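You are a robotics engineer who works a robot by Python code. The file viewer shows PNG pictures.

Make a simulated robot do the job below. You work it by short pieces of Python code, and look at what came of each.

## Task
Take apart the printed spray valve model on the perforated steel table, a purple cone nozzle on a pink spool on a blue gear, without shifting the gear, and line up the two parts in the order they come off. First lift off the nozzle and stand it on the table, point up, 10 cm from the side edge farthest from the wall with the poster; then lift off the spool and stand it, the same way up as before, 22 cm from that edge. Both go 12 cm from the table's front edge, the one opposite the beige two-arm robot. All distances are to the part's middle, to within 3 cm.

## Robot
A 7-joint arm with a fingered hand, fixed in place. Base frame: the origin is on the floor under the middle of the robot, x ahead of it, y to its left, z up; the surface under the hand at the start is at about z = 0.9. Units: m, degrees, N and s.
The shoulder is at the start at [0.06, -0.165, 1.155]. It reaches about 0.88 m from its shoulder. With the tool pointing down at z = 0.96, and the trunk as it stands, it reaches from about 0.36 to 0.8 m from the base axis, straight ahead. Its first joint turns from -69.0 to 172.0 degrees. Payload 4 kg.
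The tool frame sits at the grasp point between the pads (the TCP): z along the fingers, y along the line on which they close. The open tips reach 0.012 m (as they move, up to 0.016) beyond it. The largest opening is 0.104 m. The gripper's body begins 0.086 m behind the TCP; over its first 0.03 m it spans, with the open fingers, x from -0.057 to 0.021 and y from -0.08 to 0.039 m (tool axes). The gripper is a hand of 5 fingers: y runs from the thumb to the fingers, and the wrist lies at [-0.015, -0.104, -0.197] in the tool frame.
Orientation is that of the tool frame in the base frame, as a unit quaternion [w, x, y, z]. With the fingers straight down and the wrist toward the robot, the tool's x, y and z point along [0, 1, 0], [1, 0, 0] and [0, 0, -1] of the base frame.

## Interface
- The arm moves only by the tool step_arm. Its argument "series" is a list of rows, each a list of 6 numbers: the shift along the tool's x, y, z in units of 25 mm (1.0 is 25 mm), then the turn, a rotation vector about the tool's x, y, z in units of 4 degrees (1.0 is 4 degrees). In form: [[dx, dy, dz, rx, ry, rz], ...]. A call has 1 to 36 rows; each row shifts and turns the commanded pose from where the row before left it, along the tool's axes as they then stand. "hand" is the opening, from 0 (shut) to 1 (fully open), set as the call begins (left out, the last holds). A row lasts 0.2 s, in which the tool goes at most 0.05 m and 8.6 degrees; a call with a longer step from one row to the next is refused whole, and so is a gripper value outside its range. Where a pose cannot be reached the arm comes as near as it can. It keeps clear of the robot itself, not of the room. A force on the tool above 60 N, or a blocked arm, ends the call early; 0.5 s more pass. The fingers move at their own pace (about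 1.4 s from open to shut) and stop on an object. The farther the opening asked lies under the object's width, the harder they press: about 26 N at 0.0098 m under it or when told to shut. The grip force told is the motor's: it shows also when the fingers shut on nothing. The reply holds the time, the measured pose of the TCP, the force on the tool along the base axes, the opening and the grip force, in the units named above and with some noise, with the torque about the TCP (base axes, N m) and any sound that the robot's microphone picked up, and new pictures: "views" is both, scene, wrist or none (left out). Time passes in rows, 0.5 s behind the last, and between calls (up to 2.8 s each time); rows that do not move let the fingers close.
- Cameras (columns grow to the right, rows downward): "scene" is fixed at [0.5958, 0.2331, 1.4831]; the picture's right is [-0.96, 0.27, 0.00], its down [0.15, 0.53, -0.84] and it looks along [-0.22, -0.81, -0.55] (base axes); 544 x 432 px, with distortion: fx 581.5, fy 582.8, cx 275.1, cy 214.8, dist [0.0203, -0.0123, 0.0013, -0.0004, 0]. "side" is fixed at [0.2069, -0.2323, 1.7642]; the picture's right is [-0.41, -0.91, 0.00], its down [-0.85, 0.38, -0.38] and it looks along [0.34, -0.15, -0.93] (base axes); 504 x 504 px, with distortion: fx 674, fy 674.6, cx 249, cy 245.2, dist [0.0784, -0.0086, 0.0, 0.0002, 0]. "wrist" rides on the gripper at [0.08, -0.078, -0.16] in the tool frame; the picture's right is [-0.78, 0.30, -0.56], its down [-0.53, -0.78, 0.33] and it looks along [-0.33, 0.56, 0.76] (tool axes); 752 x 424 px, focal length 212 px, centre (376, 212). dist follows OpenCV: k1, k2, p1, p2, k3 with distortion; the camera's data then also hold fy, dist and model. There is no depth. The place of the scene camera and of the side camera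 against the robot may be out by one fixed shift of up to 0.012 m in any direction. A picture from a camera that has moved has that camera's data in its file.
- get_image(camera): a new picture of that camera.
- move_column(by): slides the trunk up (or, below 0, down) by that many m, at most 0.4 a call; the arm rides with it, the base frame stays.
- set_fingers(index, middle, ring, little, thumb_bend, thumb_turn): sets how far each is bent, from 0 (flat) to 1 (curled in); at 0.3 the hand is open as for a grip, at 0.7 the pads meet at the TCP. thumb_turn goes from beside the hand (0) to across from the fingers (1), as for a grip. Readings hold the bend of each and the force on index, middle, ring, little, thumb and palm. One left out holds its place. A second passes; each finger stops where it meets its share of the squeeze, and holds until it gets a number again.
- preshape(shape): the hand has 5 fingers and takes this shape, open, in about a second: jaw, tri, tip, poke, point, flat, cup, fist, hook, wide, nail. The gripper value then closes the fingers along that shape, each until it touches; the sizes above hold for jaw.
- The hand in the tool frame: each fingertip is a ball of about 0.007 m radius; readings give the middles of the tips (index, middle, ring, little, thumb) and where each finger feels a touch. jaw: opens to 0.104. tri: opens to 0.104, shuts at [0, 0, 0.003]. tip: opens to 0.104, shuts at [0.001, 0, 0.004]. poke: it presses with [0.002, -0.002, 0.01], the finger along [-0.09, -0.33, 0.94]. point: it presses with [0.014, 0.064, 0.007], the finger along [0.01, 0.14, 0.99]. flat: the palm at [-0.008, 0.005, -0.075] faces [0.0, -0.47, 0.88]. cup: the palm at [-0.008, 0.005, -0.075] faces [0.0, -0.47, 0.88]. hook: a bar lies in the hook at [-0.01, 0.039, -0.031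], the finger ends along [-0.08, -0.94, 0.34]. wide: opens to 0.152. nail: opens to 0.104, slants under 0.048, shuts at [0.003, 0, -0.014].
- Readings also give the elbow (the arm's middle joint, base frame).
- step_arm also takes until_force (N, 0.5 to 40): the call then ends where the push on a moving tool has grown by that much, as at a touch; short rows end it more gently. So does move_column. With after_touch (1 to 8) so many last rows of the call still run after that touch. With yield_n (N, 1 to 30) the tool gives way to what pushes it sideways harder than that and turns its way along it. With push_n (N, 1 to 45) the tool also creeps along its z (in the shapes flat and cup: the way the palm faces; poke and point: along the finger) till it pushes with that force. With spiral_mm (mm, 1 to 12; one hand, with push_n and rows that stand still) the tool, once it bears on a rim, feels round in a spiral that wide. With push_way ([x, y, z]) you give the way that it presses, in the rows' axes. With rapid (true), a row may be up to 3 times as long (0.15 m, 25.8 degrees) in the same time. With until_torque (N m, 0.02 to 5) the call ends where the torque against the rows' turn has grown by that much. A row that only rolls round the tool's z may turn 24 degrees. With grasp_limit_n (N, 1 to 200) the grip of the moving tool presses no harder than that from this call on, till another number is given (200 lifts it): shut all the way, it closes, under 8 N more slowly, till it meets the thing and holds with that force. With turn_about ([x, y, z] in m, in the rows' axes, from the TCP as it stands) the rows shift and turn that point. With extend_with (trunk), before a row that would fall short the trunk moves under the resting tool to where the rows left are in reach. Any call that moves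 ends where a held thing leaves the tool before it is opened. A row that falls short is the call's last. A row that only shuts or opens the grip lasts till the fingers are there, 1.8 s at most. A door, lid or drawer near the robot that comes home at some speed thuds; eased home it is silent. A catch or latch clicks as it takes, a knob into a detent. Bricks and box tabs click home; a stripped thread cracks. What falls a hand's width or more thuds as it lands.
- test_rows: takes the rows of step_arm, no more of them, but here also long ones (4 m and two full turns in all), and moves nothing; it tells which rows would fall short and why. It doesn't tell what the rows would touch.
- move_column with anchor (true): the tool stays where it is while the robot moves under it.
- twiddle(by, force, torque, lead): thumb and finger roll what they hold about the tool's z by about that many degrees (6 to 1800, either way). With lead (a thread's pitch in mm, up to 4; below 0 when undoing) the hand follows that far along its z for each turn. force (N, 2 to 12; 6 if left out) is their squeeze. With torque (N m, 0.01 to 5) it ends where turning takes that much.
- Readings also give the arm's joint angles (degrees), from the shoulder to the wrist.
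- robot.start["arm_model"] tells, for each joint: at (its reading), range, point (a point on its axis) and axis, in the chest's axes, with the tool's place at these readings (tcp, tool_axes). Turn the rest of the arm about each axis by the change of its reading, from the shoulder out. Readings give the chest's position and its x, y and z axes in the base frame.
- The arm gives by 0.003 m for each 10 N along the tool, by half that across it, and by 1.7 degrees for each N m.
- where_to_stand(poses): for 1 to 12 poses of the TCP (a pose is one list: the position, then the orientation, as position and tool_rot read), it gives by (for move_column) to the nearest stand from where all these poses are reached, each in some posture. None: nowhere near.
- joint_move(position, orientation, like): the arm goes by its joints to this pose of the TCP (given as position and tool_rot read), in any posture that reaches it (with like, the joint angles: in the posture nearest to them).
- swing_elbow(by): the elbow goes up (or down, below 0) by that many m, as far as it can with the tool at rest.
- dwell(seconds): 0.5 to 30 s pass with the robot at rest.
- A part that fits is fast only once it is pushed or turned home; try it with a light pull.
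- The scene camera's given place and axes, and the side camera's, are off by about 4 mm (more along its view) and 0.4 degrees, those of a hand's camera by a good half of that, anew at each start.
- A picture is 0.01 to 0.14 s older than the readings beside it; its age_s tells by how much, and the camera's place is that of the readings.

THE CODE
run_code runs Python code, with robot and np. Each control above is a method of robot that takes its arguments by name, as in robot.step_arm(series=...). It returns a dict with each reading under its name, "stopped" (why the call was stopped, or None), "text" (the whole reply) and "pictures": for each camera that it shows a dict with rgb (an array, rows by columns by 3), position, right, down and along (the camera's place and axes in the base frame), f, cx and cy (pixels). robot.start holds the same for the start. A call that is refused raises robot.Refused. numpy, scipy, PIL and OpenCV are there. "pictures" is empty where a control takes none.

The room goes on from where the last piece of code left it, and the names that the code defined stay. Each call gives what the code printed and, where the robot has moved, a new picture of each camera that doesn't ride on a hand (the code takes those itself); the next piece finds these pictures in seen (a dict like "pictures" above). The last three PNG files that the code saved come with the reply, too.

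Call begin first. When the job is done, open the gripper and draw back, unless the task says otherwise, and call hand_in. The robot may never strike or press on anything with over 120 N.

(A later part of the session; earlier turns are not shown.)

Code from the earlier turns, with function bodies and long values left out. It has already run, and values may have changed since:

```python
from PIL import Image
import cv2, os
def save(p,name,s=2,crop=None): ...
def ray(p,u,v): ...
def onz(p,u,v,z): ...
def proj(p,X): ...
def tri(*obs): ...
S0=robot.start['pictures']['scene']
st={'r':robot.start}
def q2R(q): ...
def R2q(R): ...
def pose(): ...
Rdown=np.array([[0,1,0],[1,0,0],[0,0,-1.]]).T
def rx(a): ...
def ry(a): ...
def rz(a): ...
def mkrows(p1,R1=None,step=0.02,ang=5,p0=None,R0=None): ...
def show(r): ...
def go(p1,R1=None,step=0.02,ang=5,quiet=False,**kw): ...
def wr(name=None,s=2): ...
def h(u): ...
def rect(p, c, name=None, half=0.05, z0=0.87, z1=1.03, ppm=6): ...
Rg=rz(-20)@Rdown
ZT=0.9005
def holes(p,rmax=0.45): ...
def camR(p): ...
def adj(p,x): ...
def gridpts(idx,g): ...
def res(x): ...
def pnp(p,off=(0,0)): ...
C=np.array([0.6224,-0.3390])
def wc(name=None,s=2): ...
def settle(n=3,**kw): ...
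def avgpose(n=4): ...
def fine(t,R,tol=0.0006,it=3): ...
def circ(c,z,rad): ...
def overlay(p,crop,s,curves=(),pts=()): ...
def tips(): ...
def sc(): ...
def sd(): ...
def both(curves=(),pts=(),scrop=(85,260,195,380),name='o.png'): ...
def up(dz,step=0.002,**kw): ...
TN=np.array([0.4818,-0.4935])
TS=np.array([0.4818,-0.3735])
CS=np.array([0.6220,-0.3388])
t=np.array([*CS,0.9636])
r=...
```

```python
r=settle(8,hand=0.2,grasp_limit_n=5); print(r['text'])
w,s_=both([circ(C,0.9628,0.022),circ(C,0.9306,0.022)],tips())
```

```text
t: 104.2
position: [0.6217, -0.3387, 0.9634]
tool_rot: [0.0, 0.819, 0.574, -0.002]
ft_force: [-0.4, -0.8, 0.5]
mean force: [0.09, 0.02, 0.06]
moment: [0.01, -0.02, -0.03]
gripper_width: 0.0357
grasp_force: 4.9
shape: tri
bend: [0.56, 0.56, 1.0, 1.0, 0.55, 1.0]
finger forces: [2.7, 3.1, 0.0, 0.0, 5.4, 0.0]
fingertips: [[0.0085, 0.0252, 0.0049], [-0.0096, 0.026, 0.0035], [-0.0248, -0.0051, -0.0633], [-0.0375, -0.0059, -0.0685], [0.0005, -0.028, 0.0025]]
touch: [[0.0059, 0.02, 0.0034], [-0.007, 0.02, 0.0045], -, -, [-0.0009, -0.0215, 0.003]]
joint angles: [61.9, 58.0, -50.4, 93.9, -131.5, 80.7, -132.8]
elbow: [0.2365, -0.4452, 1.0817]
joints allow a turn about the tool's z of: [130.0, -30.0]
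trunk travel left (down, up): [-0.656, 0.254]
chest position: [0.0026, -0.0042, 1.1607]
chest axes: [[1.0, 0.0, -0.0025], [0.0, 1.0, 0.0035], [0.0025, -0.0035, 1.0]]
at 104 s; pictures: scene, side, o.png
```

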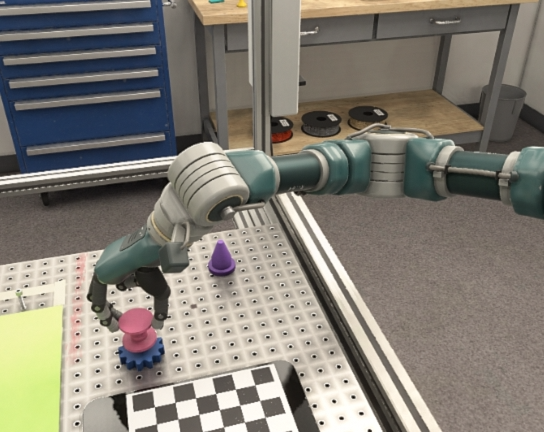

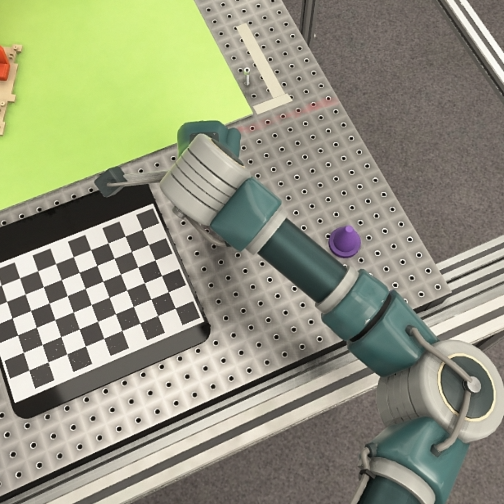

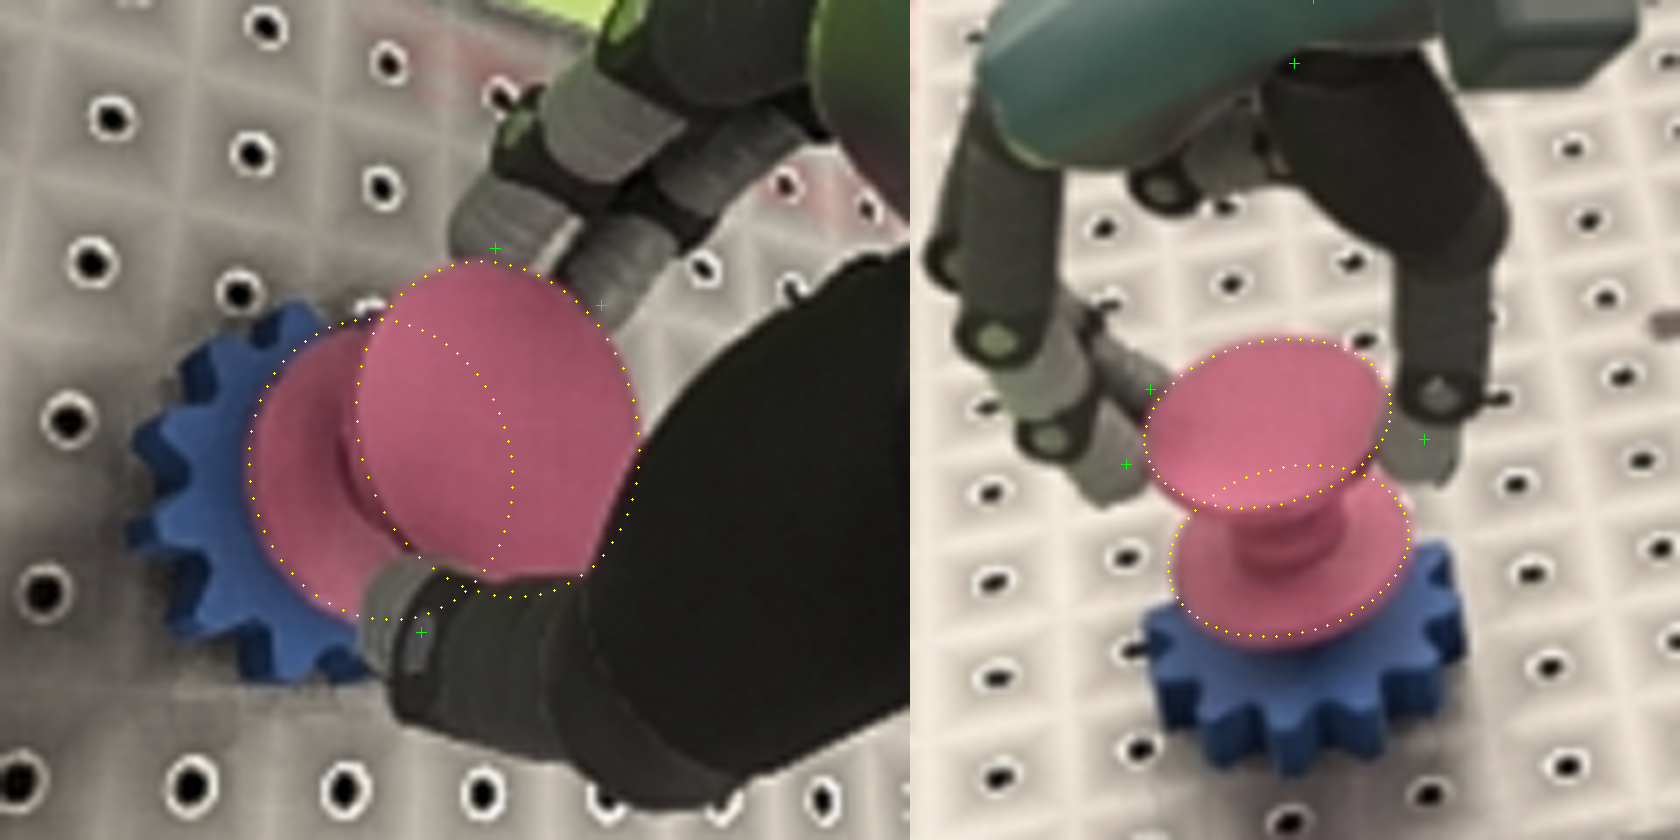

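```python
r=up(0.010,0.001,until_force=4); print(r['text'])
w,s_=both([circ(C,0.9728,0.022),circ(C,0.9406,0.022)])
```

```text
t: 106.7
position: [0.6219, -0.3388, 0.9735]
tool_rot: [-0.001, 0.819, 0.574, -0.002]
ft_force: [0.1, -0.3, -0.3]
moment: [-0.03, 0.03, -0.01]
gripper_width: 0.0357
grasp_force: 5.3
shape: tri
bend: [0.56, 0.56, 1.0, 1.0, 0.55, 1.0]
finger forces: [2.6, 3.1, 0.1, 0.0, 5.3, 0.0]
fingertips: [[0.0085, 0.0252, 0.0049], [-0.0096, 0.026, 0.0035], [-0.0248, -0.0051, -0.0633], [-0.0375, -0.0059, -0.0685], [0.0005, -0.028, 0.0025]]
touch: [[0.0058, 0.0201, 0.004], [-0.0069, 0.0202, 0.0036], -, -, [-0.0012, -0.0218, 0.0034]]
joint angles: [63.1, 57.9, -50.2, 93.7, -130.9, 81.9, -133.4]
elbow: [0.2384, -0.4457, 1.0852]
joints allow a turn about the tool's z of: [130.0, -30.0]
trunk travel left (down, up): [-0.656, 0.254]
chest position: [0.0026, -0.0042, 1.1607]
chest axes: [[1.0, 0.0, -0.0025], [0.0, 1.0, 0.0035], [0.0025, -0.0035, 1.0]]
at 107 s; pictures: scene, side, o.png
```

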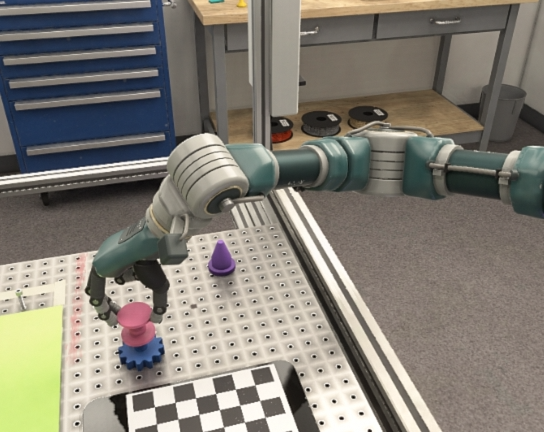

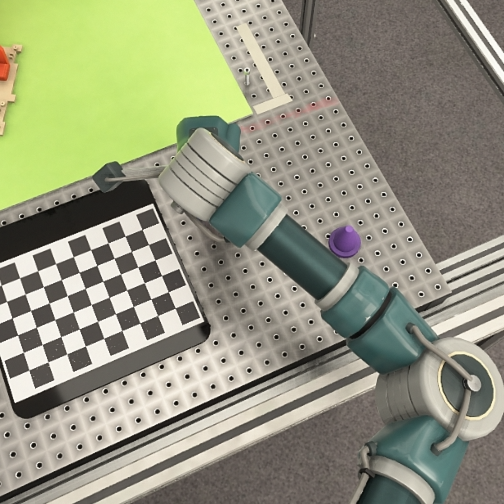

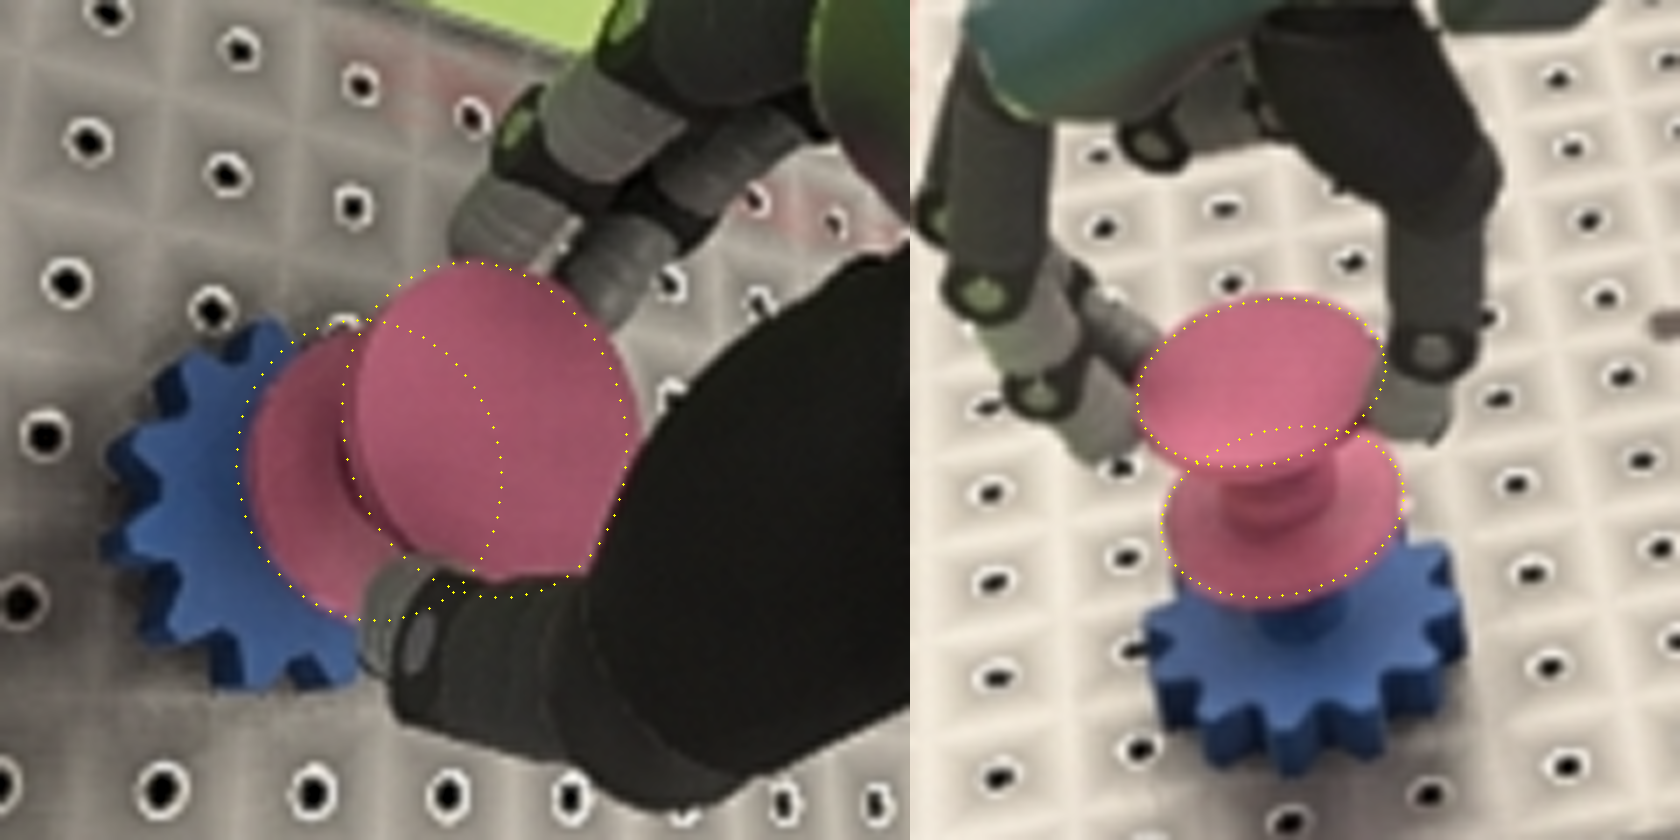

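```python
r=up(0.02,0.002,until_force=4); show(r)
if not r['stopped']:
    r=up(0.035,0.004,until_force=4); show(r)
p,R=pose()
w,s_=both([circ(p[:2],p[2]-0.0006,0.022),circ(p[:2],p[2]-0.0328,0.022)],scrop=(80,255,190,375))
```

```text
{'stopped': None, 't': 109.1, 'position': [0.6226, -0.3382, 0.9938], 'tool_rot': [0.0, 0.819, 0.574, -0.002], 'ft_force': [0.0, -0.5, -0.4], 'moment': [0.02, 0.0, -0.04], 'gripper_width': 0.036, 'grasp_force': 4.5, 'finger forces': [2.5, 2.4, 0.0, 0.1, 4.8, 0.0], 'joint angles': [65.4, 57.5, -49.7, 93.6, -129.9, 84.2, -134.2], 'elbow': [0.241, -0.4426, 1.0893]}
{'stopped': None, 't': 111.4, 'position': [0.6229, -0.3381, 1.0285], 'tool_rot': [0.0, 0.819, 0.574, -0.002], 'ft_force': [0.3, -0.3, -0.3], 'moment': [0.02, -0.01, 0.0], 'gripper_width': 0.036, 'grasp_force': 5.1, 'finger forces': [2.3, 2.4, 0.0, 0.0, 4.6, 0.0], 'joint angles': [69.5, 56.8, -49.0, 92.9, -128.3, 88.2, -135.8], 'elbow': [0.2513, -0.4426, 1.1051]}
at 111 s; pictures: scene, side, o.png
```

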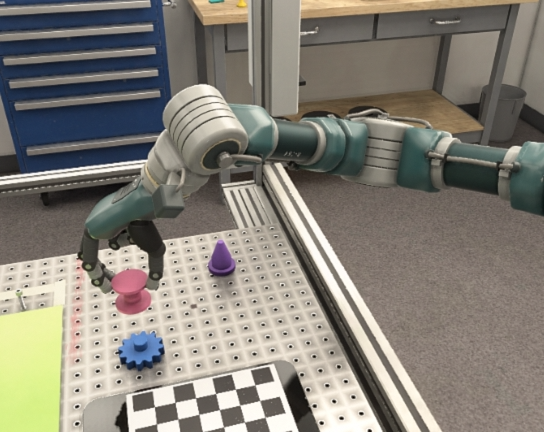

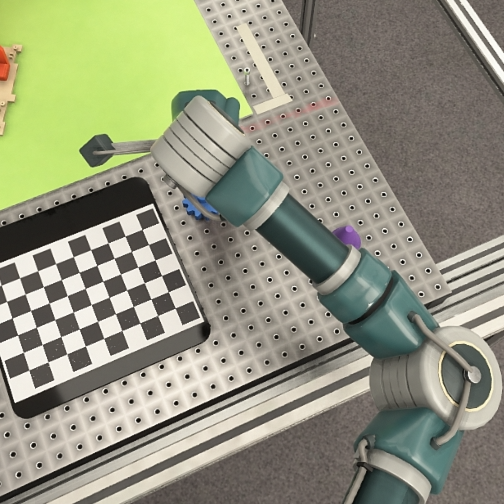

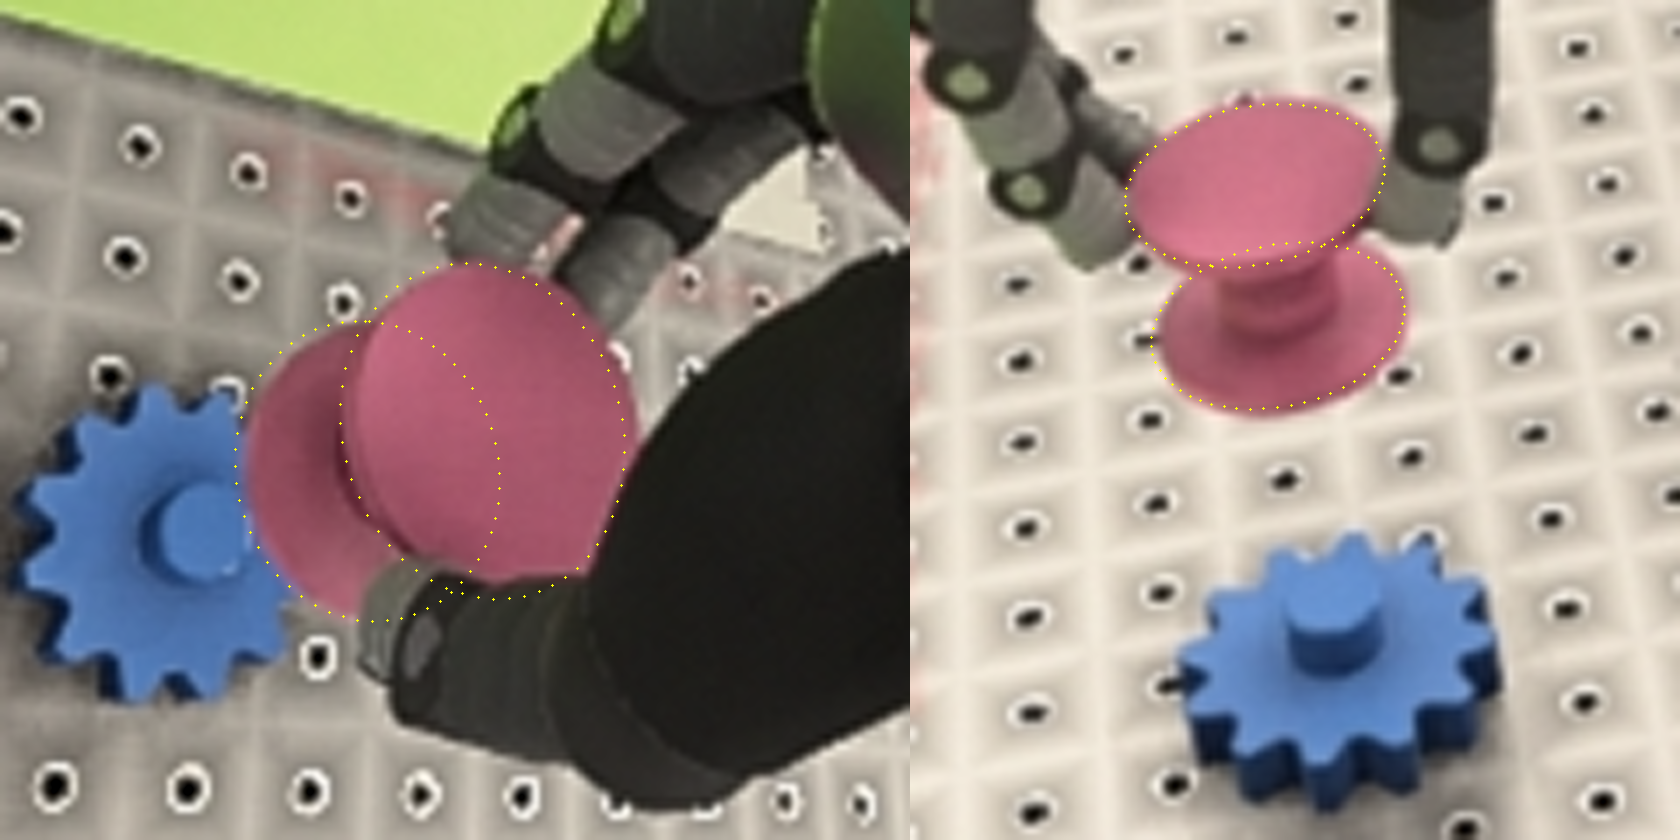

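```python
print(robot.test_rows(series=mkrows([*TS,1.02],Rg))['text'])
r=go([*TS,1.02],Rg,step=0.012)
r=go([*TS,0.95],Rg,step=0.007)
r=go([*TS,0.932],Rg,step=0.0008,until_force=1.6); print(r['text'])
w,s_=both([circ(TS,ZT,0.022),circ(TS,ZT+0.0365,0.022)],scrop=(175,245,285,365))
```

```text
every row is in reach
fingertips at the last pose, as now bent (base frame): [[0.506, -0.373, 1.016], [0.502, -0.391, 1.016], [0.467, -0.395, 1.084], [0.462, -0.406, 1.089], [0.453, -0.364, 1.016]]
{'stopped': None, 't': 114.6, 'position': [0.4807, -0.373, 1.0184], 'tool_rot': [-0.001, 0.819, 0.574, -0.002], 'ft_force': [0.2, 0.3, -0.4], 'moment': [-0.03, 0.0, 0.0], 'gripper_width': 0.036, 'grasp_force': 4.7, 'finger forces': [2.3, 2.4, 0.1, 0.0, 4.7, 0.1], 'joint angles': [57.3, 84.9, -44.8, 119.2, -115.8, 80.0, -127.2], 'elbow': [0.1052, -0.5032, 1.1526]}
{'stopped': None, 't': 117.0, 'position': [0.4829, -0.3738, 0.9505], 'tool_rot': [0.001, 0.82, 0.573, -0.001], 'ft_force': [-0.5, 0.6, -0.3], 'moment': [-0.03, 0.03, 0.0], 'gripper_width': 0.0364, 'grasp_force': 4.9, 'finger forces': [2.6, 2.2, 0.0, 0.1, 4.7, 0.0], 'joint angles': [49.5, 86.4, -50.1, 119.9, -123.5, 69.3, -121.7], 'elbow': [0.0974, -0.4998, 1.1462]}
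{'stopped': "stopped in row 22: the force on the tool changed by as much as was asked; the commanded pose now lies on the row's line, as far along as the tool got", 't': 122.0, 'position': [0.4826, -0.3745, 0.9358], 'tool_rot': [0.001, 0.82, 0.572, 0.006], 'ft_force': [-0.2, 0.1, 0.3], 'moment': [0.0, -0.01, 0.01], 'gripper_width': 0.0379, 'grasp_force': 4.9, 'finger forces': [2.5, 2.7, 0.1, 0.1, 4.9, 0.0], 'joint angles': [47.7, 86.6, -51.3, 119.8, -125.6, 66.4, -120.0], 'elbow': [0.0957, -0.5022, 1.1446]}
t: 122.0
position: [0.4826, -0.3745, 0.9358]
tool_rot: [0.001, 0.82, 0.572, 0.006]
ft_force: [-0.2, 0.1, 0.3]
moment: [0.0, -0.01, 0.01]
gripper_width: 0.0379
grasp_force: 4.9
shape: tri
bend: [0.57, 0.56, 1.0, 1.0, 0.55, 1.0]
finger forces: [2.5, 2.7, 0.1, 0.1, 4.9, 0.0]
fingertips: [[0.0082, 0.0239, 0.0039], [-0.0095, 0.0251, 0.0041], [-0.0248, -0.0051, -0.0633], [-0.0375, -0.0059, -0.0685], [-0.0003, -0.0294, 0.0029]]
touch: [[0.0057, 0.019, 0.0041], [-0.0085, 0.0208, 0.0035], -, -, [-0.0015, -0.0235, 0.0033]]
joint angles: [47.7, 86.6, -51.3, 119.8, -125.6, 66.4, -120.0]
elbow: [0.0957, -0.5022, 1.1446]
joints allow a turn about the tool's z of: [310.0, -30.0]
trunk travel left (down, up): [-0.656, 0.254]
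chest position: [0.0018, -0.0048, 1.1604]
chest axes: [[1.0, 0.0, -0.0013], [0.0, 1.0, 0.0038], [0.0013, -0.0038, 1.0]]
stopped in row 22: the force on the tool changed by as much as was asked; the commanded pose now lies on the row's line, as far along as the tool got
at 122 s; pictures: scene, side, o.png
```

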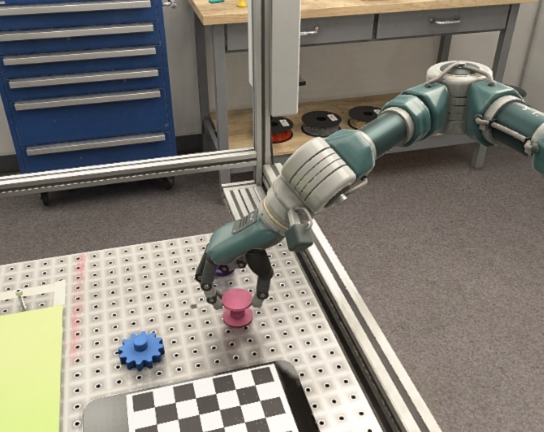

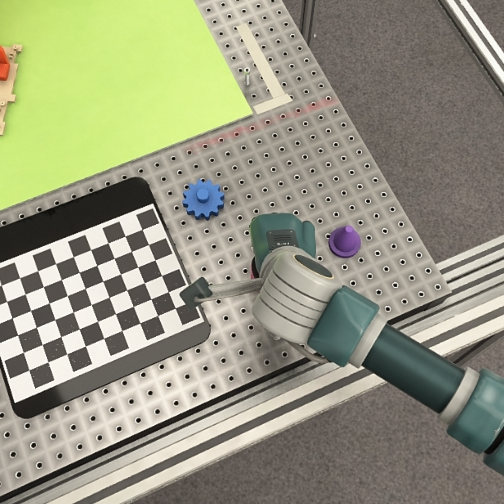

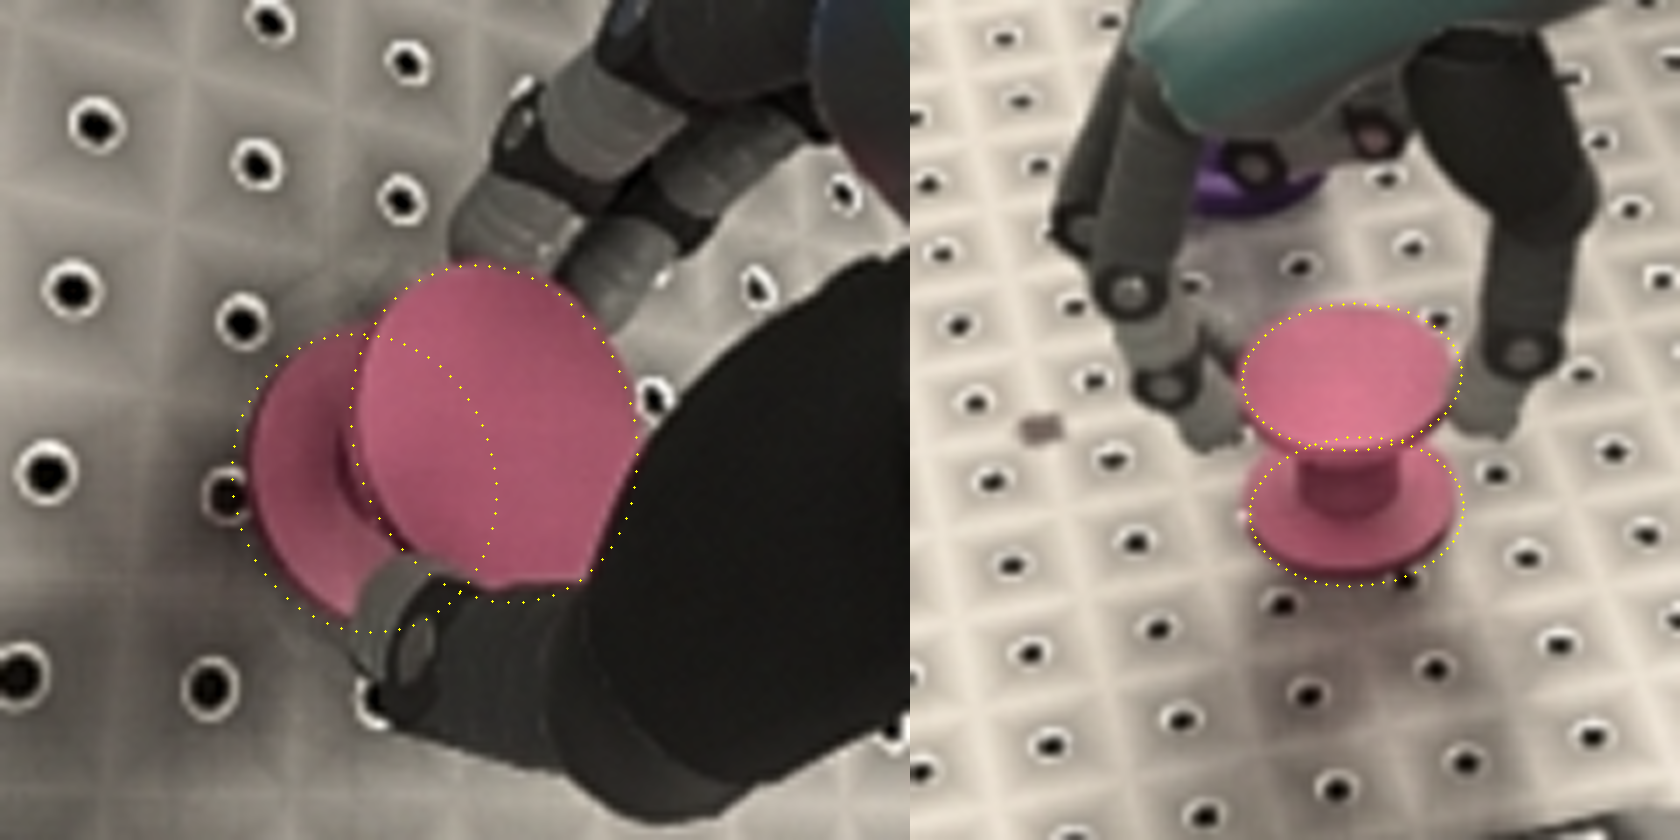

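```python
r=settle(3,hand=0.33,grasp_limit_n=1); show(r)
r=settle(3,hand=0.42)
r=settle(3,hand=0.68); show(r)
r=up(0.10,0.008,until_force=3); show(r)
w,s_=both([circ(TS,ZT,0.022),circ(TS,ZT+0.0365,0.022)],scrop=(175,225,285,345))
```

```text
{'stopped': None, 't': 123.1, 'position': [0.4827, -0.3742, 0.9357], 'tool_rot': [0.001, 0.82, 0.572, 0.005], 'ft_force': [0.1, 0.5, 0.9], 'moment': [0.04, -0.01, -0.02], 'gripper_width': 0.0369, 'grasp_force': 0.8, 'finger forces': [0.8, 1.7, 0.1, 0.0, 2.3, 0.1], 'joint angles': [47.7, 86.7, -51.3, 119.9, -125.5, 66.3, -120.0], 'elbow': [0.0933, -0.504, 1.1477]}
{'stopped': None, 't': 125.6, 'position': [0.4828, -0.3742, 0.9352], 'tool_rot': [0.0, 0.819, 0.573, 0.006], 'ft_force': [-0.1, -0.2, 0.8], 'moment': [0.01, -0.02, -0.03], 'gripper_width': 0.0729, 'grasp_force': 0.1, 'finger forces': [0.1, 0.0, 0.1, 0.0, 0.1, 0.0], 'joint angles': [47.6, 86.7, -51.4, 119.9, -125.6, 66.2, -120.0], 'elbow': [0.0933, -0.504, 1.1477]}
{'stopped': None, 't': 130.0, 'position': [0.4827, -0.3739, 1.0356], 'tool_rot': [0.001, 0.819, 0.573, 0.006], 'ft_force': [0.7, -1.0, -0.1], 'moment': [0.01, 0.02, -0.01], 'gripper_width': 0.073, 'grasp_force': 0.0, 'finger forces': [0.1, 0.0, 0.0, 0.1, 0.0, 0.0], 'joint angles': [57.5, 84.4, -42.0, 118.6, -114.8, 81.6, -128.1], 'elbow': [0.1079, -0.5017, 1.15]}
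at 130 s; pictures: scene, side, o.png
```

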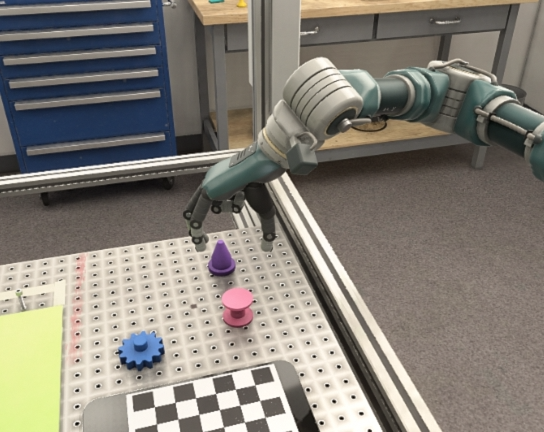

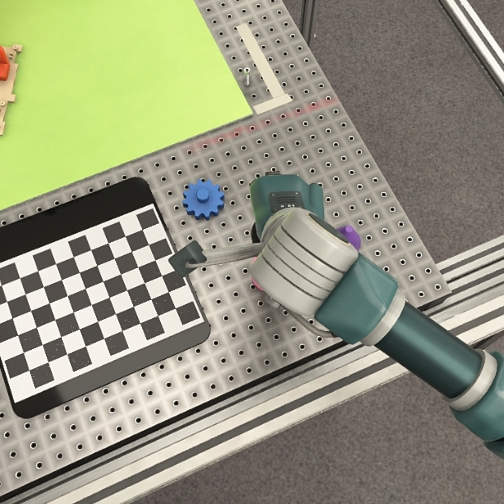

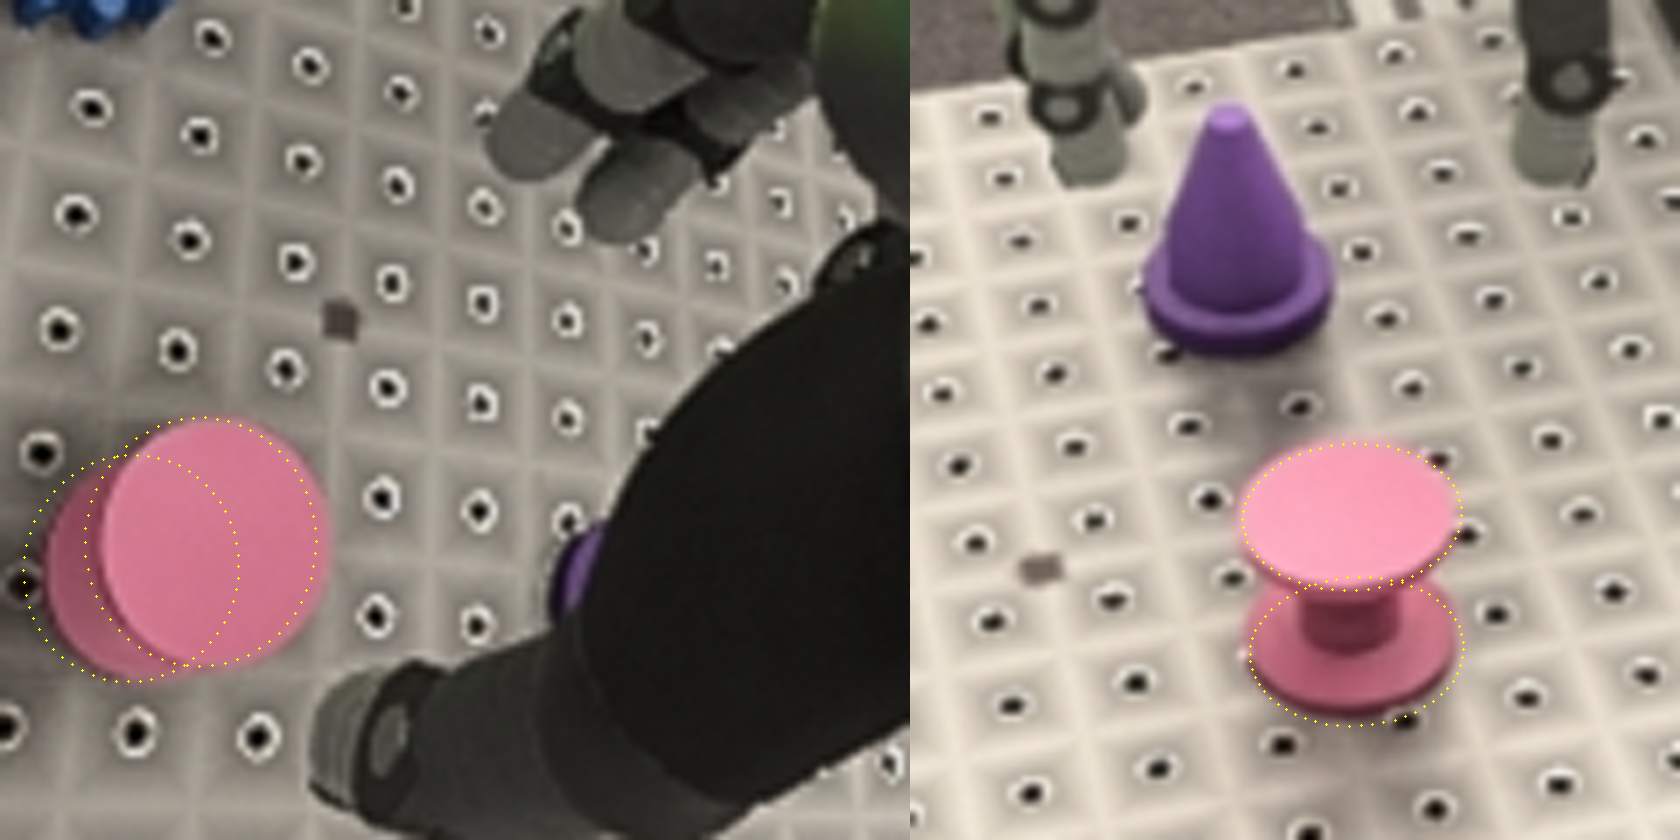

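```python
r=go([0.48,-0.37,1.11],Rg,quiet=True)
r=go([0.47,-0.15,1.12],Rdown,hand=1.0)
r=robot.dwell(seconds=2); st['r']=r
s_=sc(); d_=sd(); w=wc()
def cen(p,X,kind):
    im=cv2.cvtColor(np.asarray(p['rgb']).astype(np.uint8),cv2.COLOR_RGB2HSV).astype(int)
    m={'pink':(im[...,0]>160)&(im[...,1]>60)&(im[...,2]>215),'blue':(abs(im[...,0]-107)<10)&(im[...,1]>100)}[kind]
    q=proj(p,X)[0]; yy,xx=np.mgrid[:m.shape[0],:m.shape[1]]; m&=np.hypot(xx-q[0],yy-q[1])<30
    return xx[m].mean(),yy[m].mean()
sp=onz(s_,*cen(s_,[*TS,0.937],'pink'),0.9365)
nz=onz(s_,175+(1226-910+0.5)/7-0.5,225+(116+0.5)/7-0.5,ZT+0.0515)
for n,X in (('nozzle',nz),('spool',sp)): print(n,X,'from front %.3f, from right %.3f'%(X[0]-0.3618,X[1]+0.5935))
a=overlay(S0,np.array([110,320,175,380]),7); b=overlay(s_,np.array([110,320,175,380]),7)
Image.fromarray(np.hstack([a,b])).save('g.png')
Image.fromarray(overlay(d_,np.array([160,150,480,400]),4,[circ(TN,ZT,0.022),circ(TS,ZT,0.022),np.c_[np.linspace(.3618,.7,80),np.full(80,-.5935),np.full(80,ZT)],np.c_[np.full(80,.3618),np.linspace(-.5935,-.2,80),np.full(80,ZT)]])).save('d.png')
save(w,'w.png')
```

```text
{'stopped': None, 't': 133.9, 'position': [0.4694, -0.1492, 1.1202], 'tool_rot': [-0.002, 0.708, 0.706, 0.0], 'ft_force': [0.6, 0.0, -0.4], 'moment': [0.0, 0.01, 0.04], 'gripper_width': 0.1017, 'grasp_force': 0.1, 'finger forces': [0.0, 0.0, 0.0, 0.1, 0.0, 0.0], 'joint angles': [83.6, 53.7, -53.4, 126.3, -110.1, 103.6, -117.8], 'elbow': [0.273, -0.4293, 1.1667]}
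nozzle [ 0.4831 -0.4942  0.952 ] from front 0.121, from right 0.099
spool [ 0.4828 -0.3938  0.9365] from front 0.121, from right 0.200
at 136 s; pictures: scene, side, g.png, d.png, w.png
```

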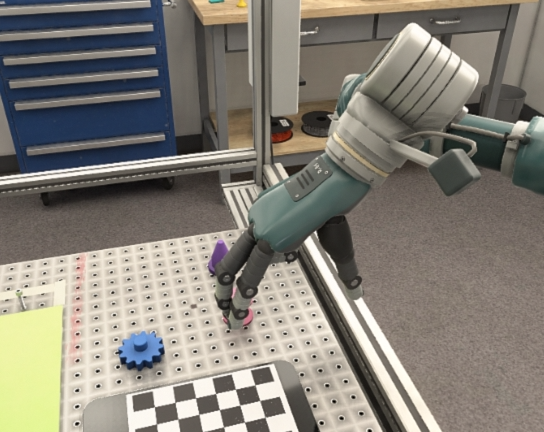

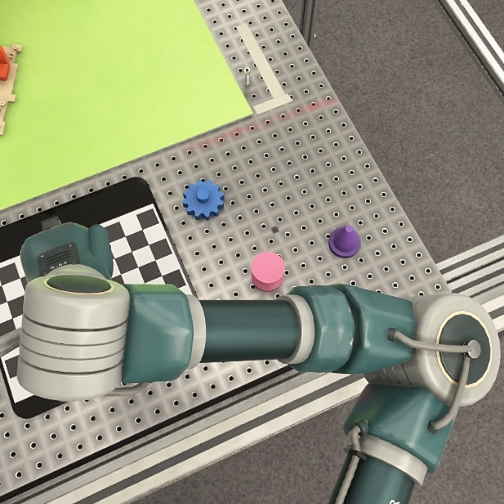

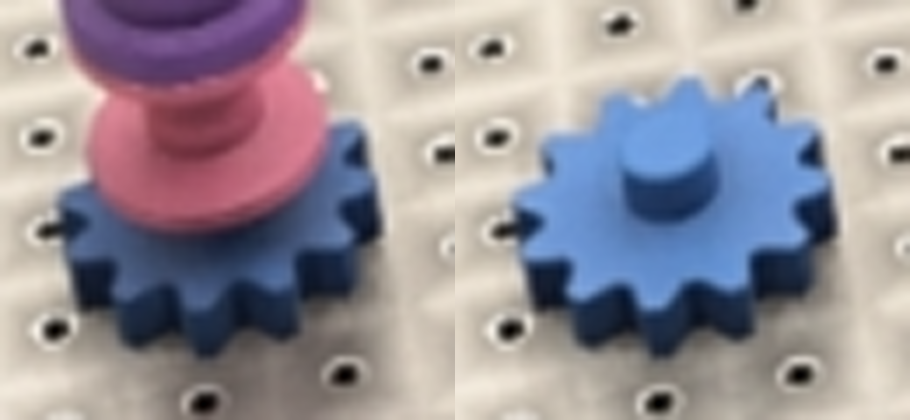

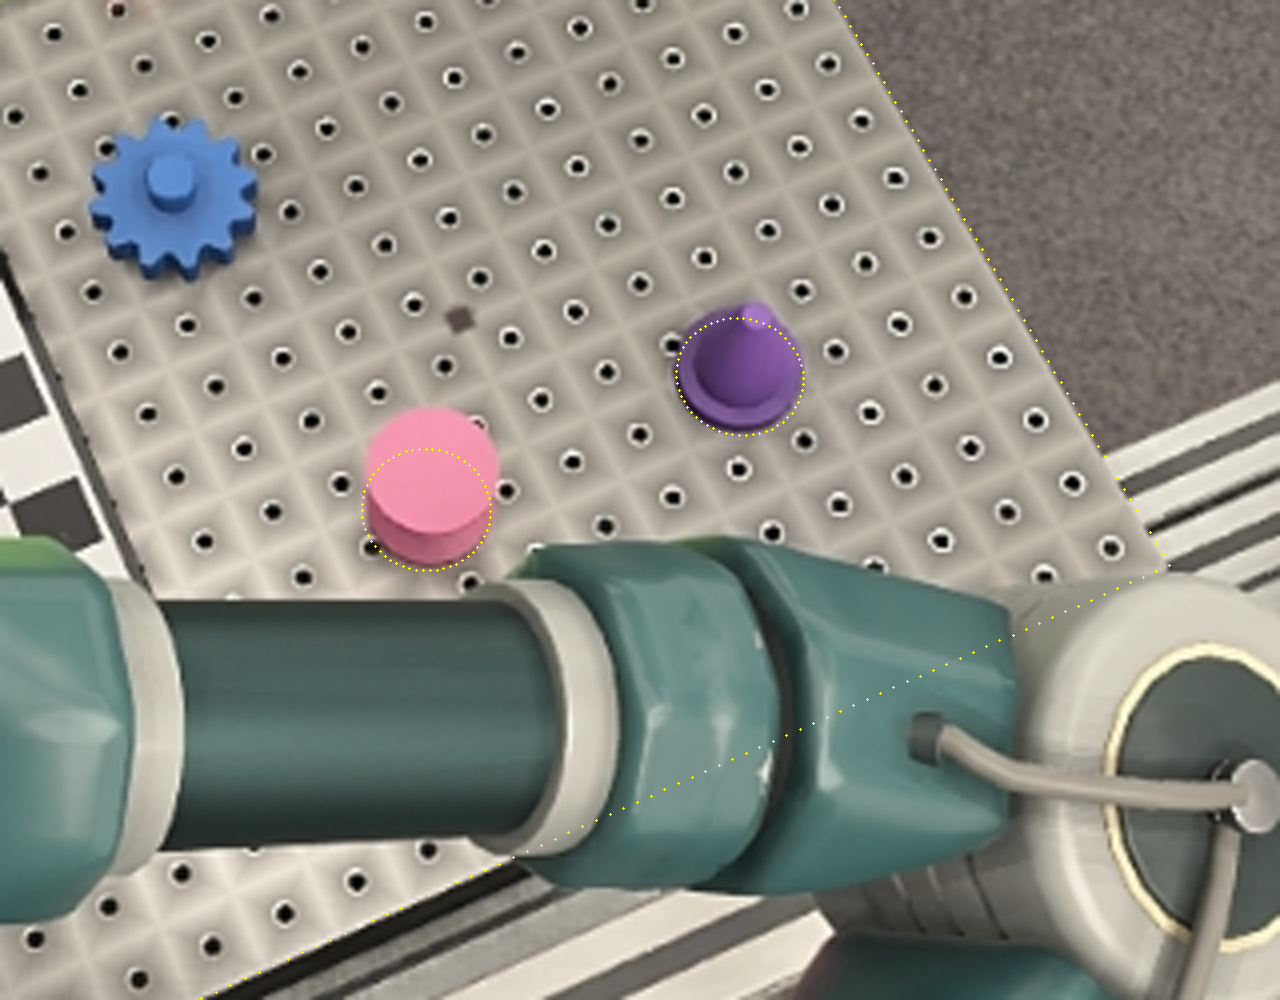

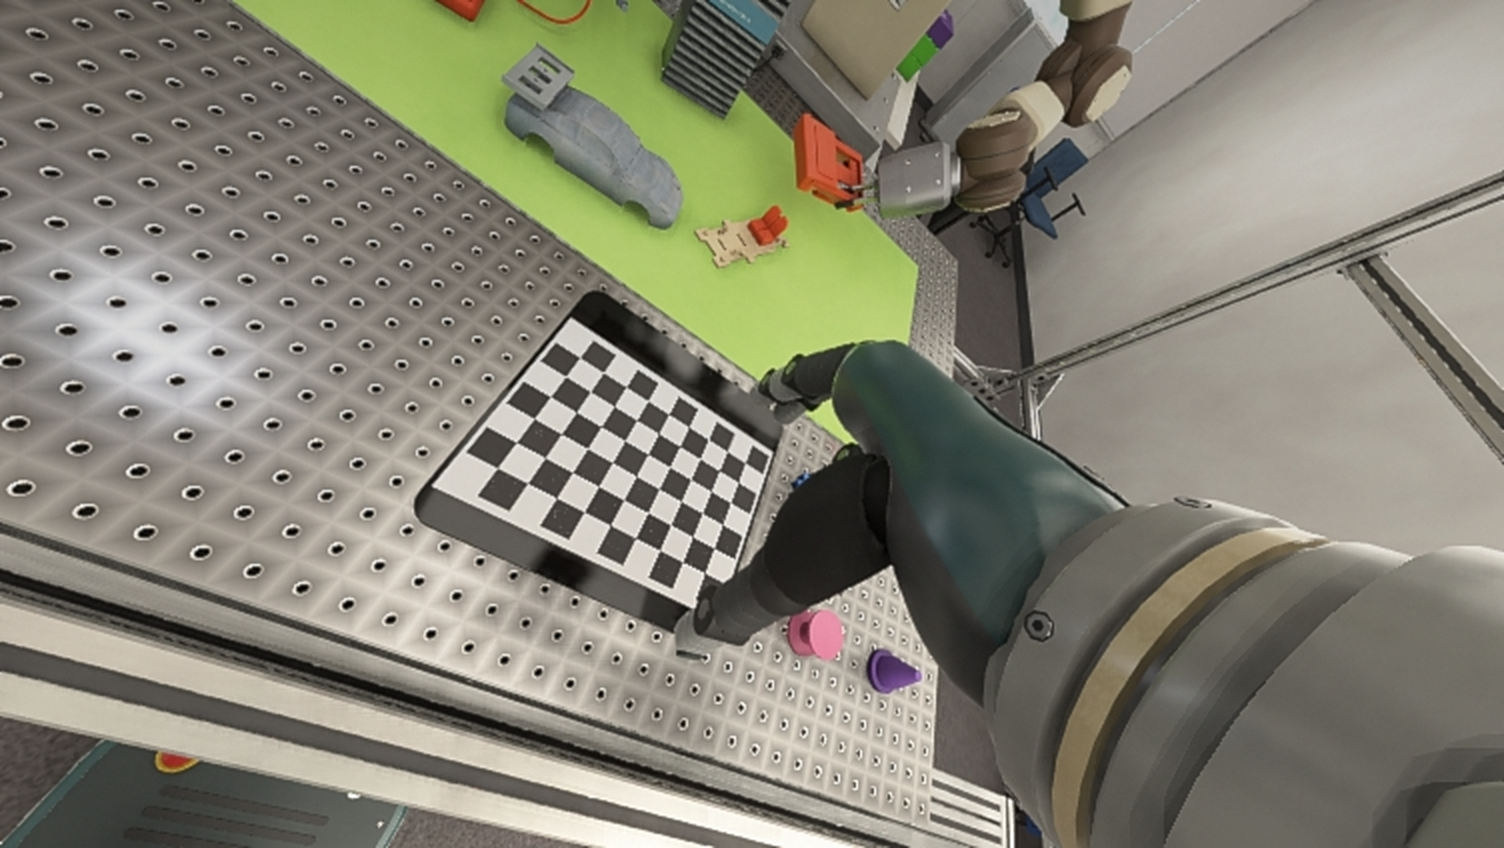

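```python
a=onz(d_,160+433.5/4-0.5,150+470.5/4-0.5,0.9365); b=onz(w,h(825),h(634),0.9365)
c=onz(d_,160+758.5/4-0.5,150+315.5/4-0.5,0.952)
for n,X in (('spool side',a),('spool wrist',b),('nozzle side',c)): print(n,X,'from front %.3f, from right %.3f'%(X[0]-0.3618,X[1]+0.5935))
```

```text
spool side [ 0.4823 -0.3751  0.9365] from front 0.120, from right 0.218
spool wrist [ 0.4812 -0.3732  0.9365] from front 0.119, from right 0.220
nozzle side [ 0.483  -0.4931  0.952 ] from front 0.121, from right 0.100
at 136 s; pictures: none, as the robot has not moved
```

Request:
hand_in()

```text
Handed in.
```

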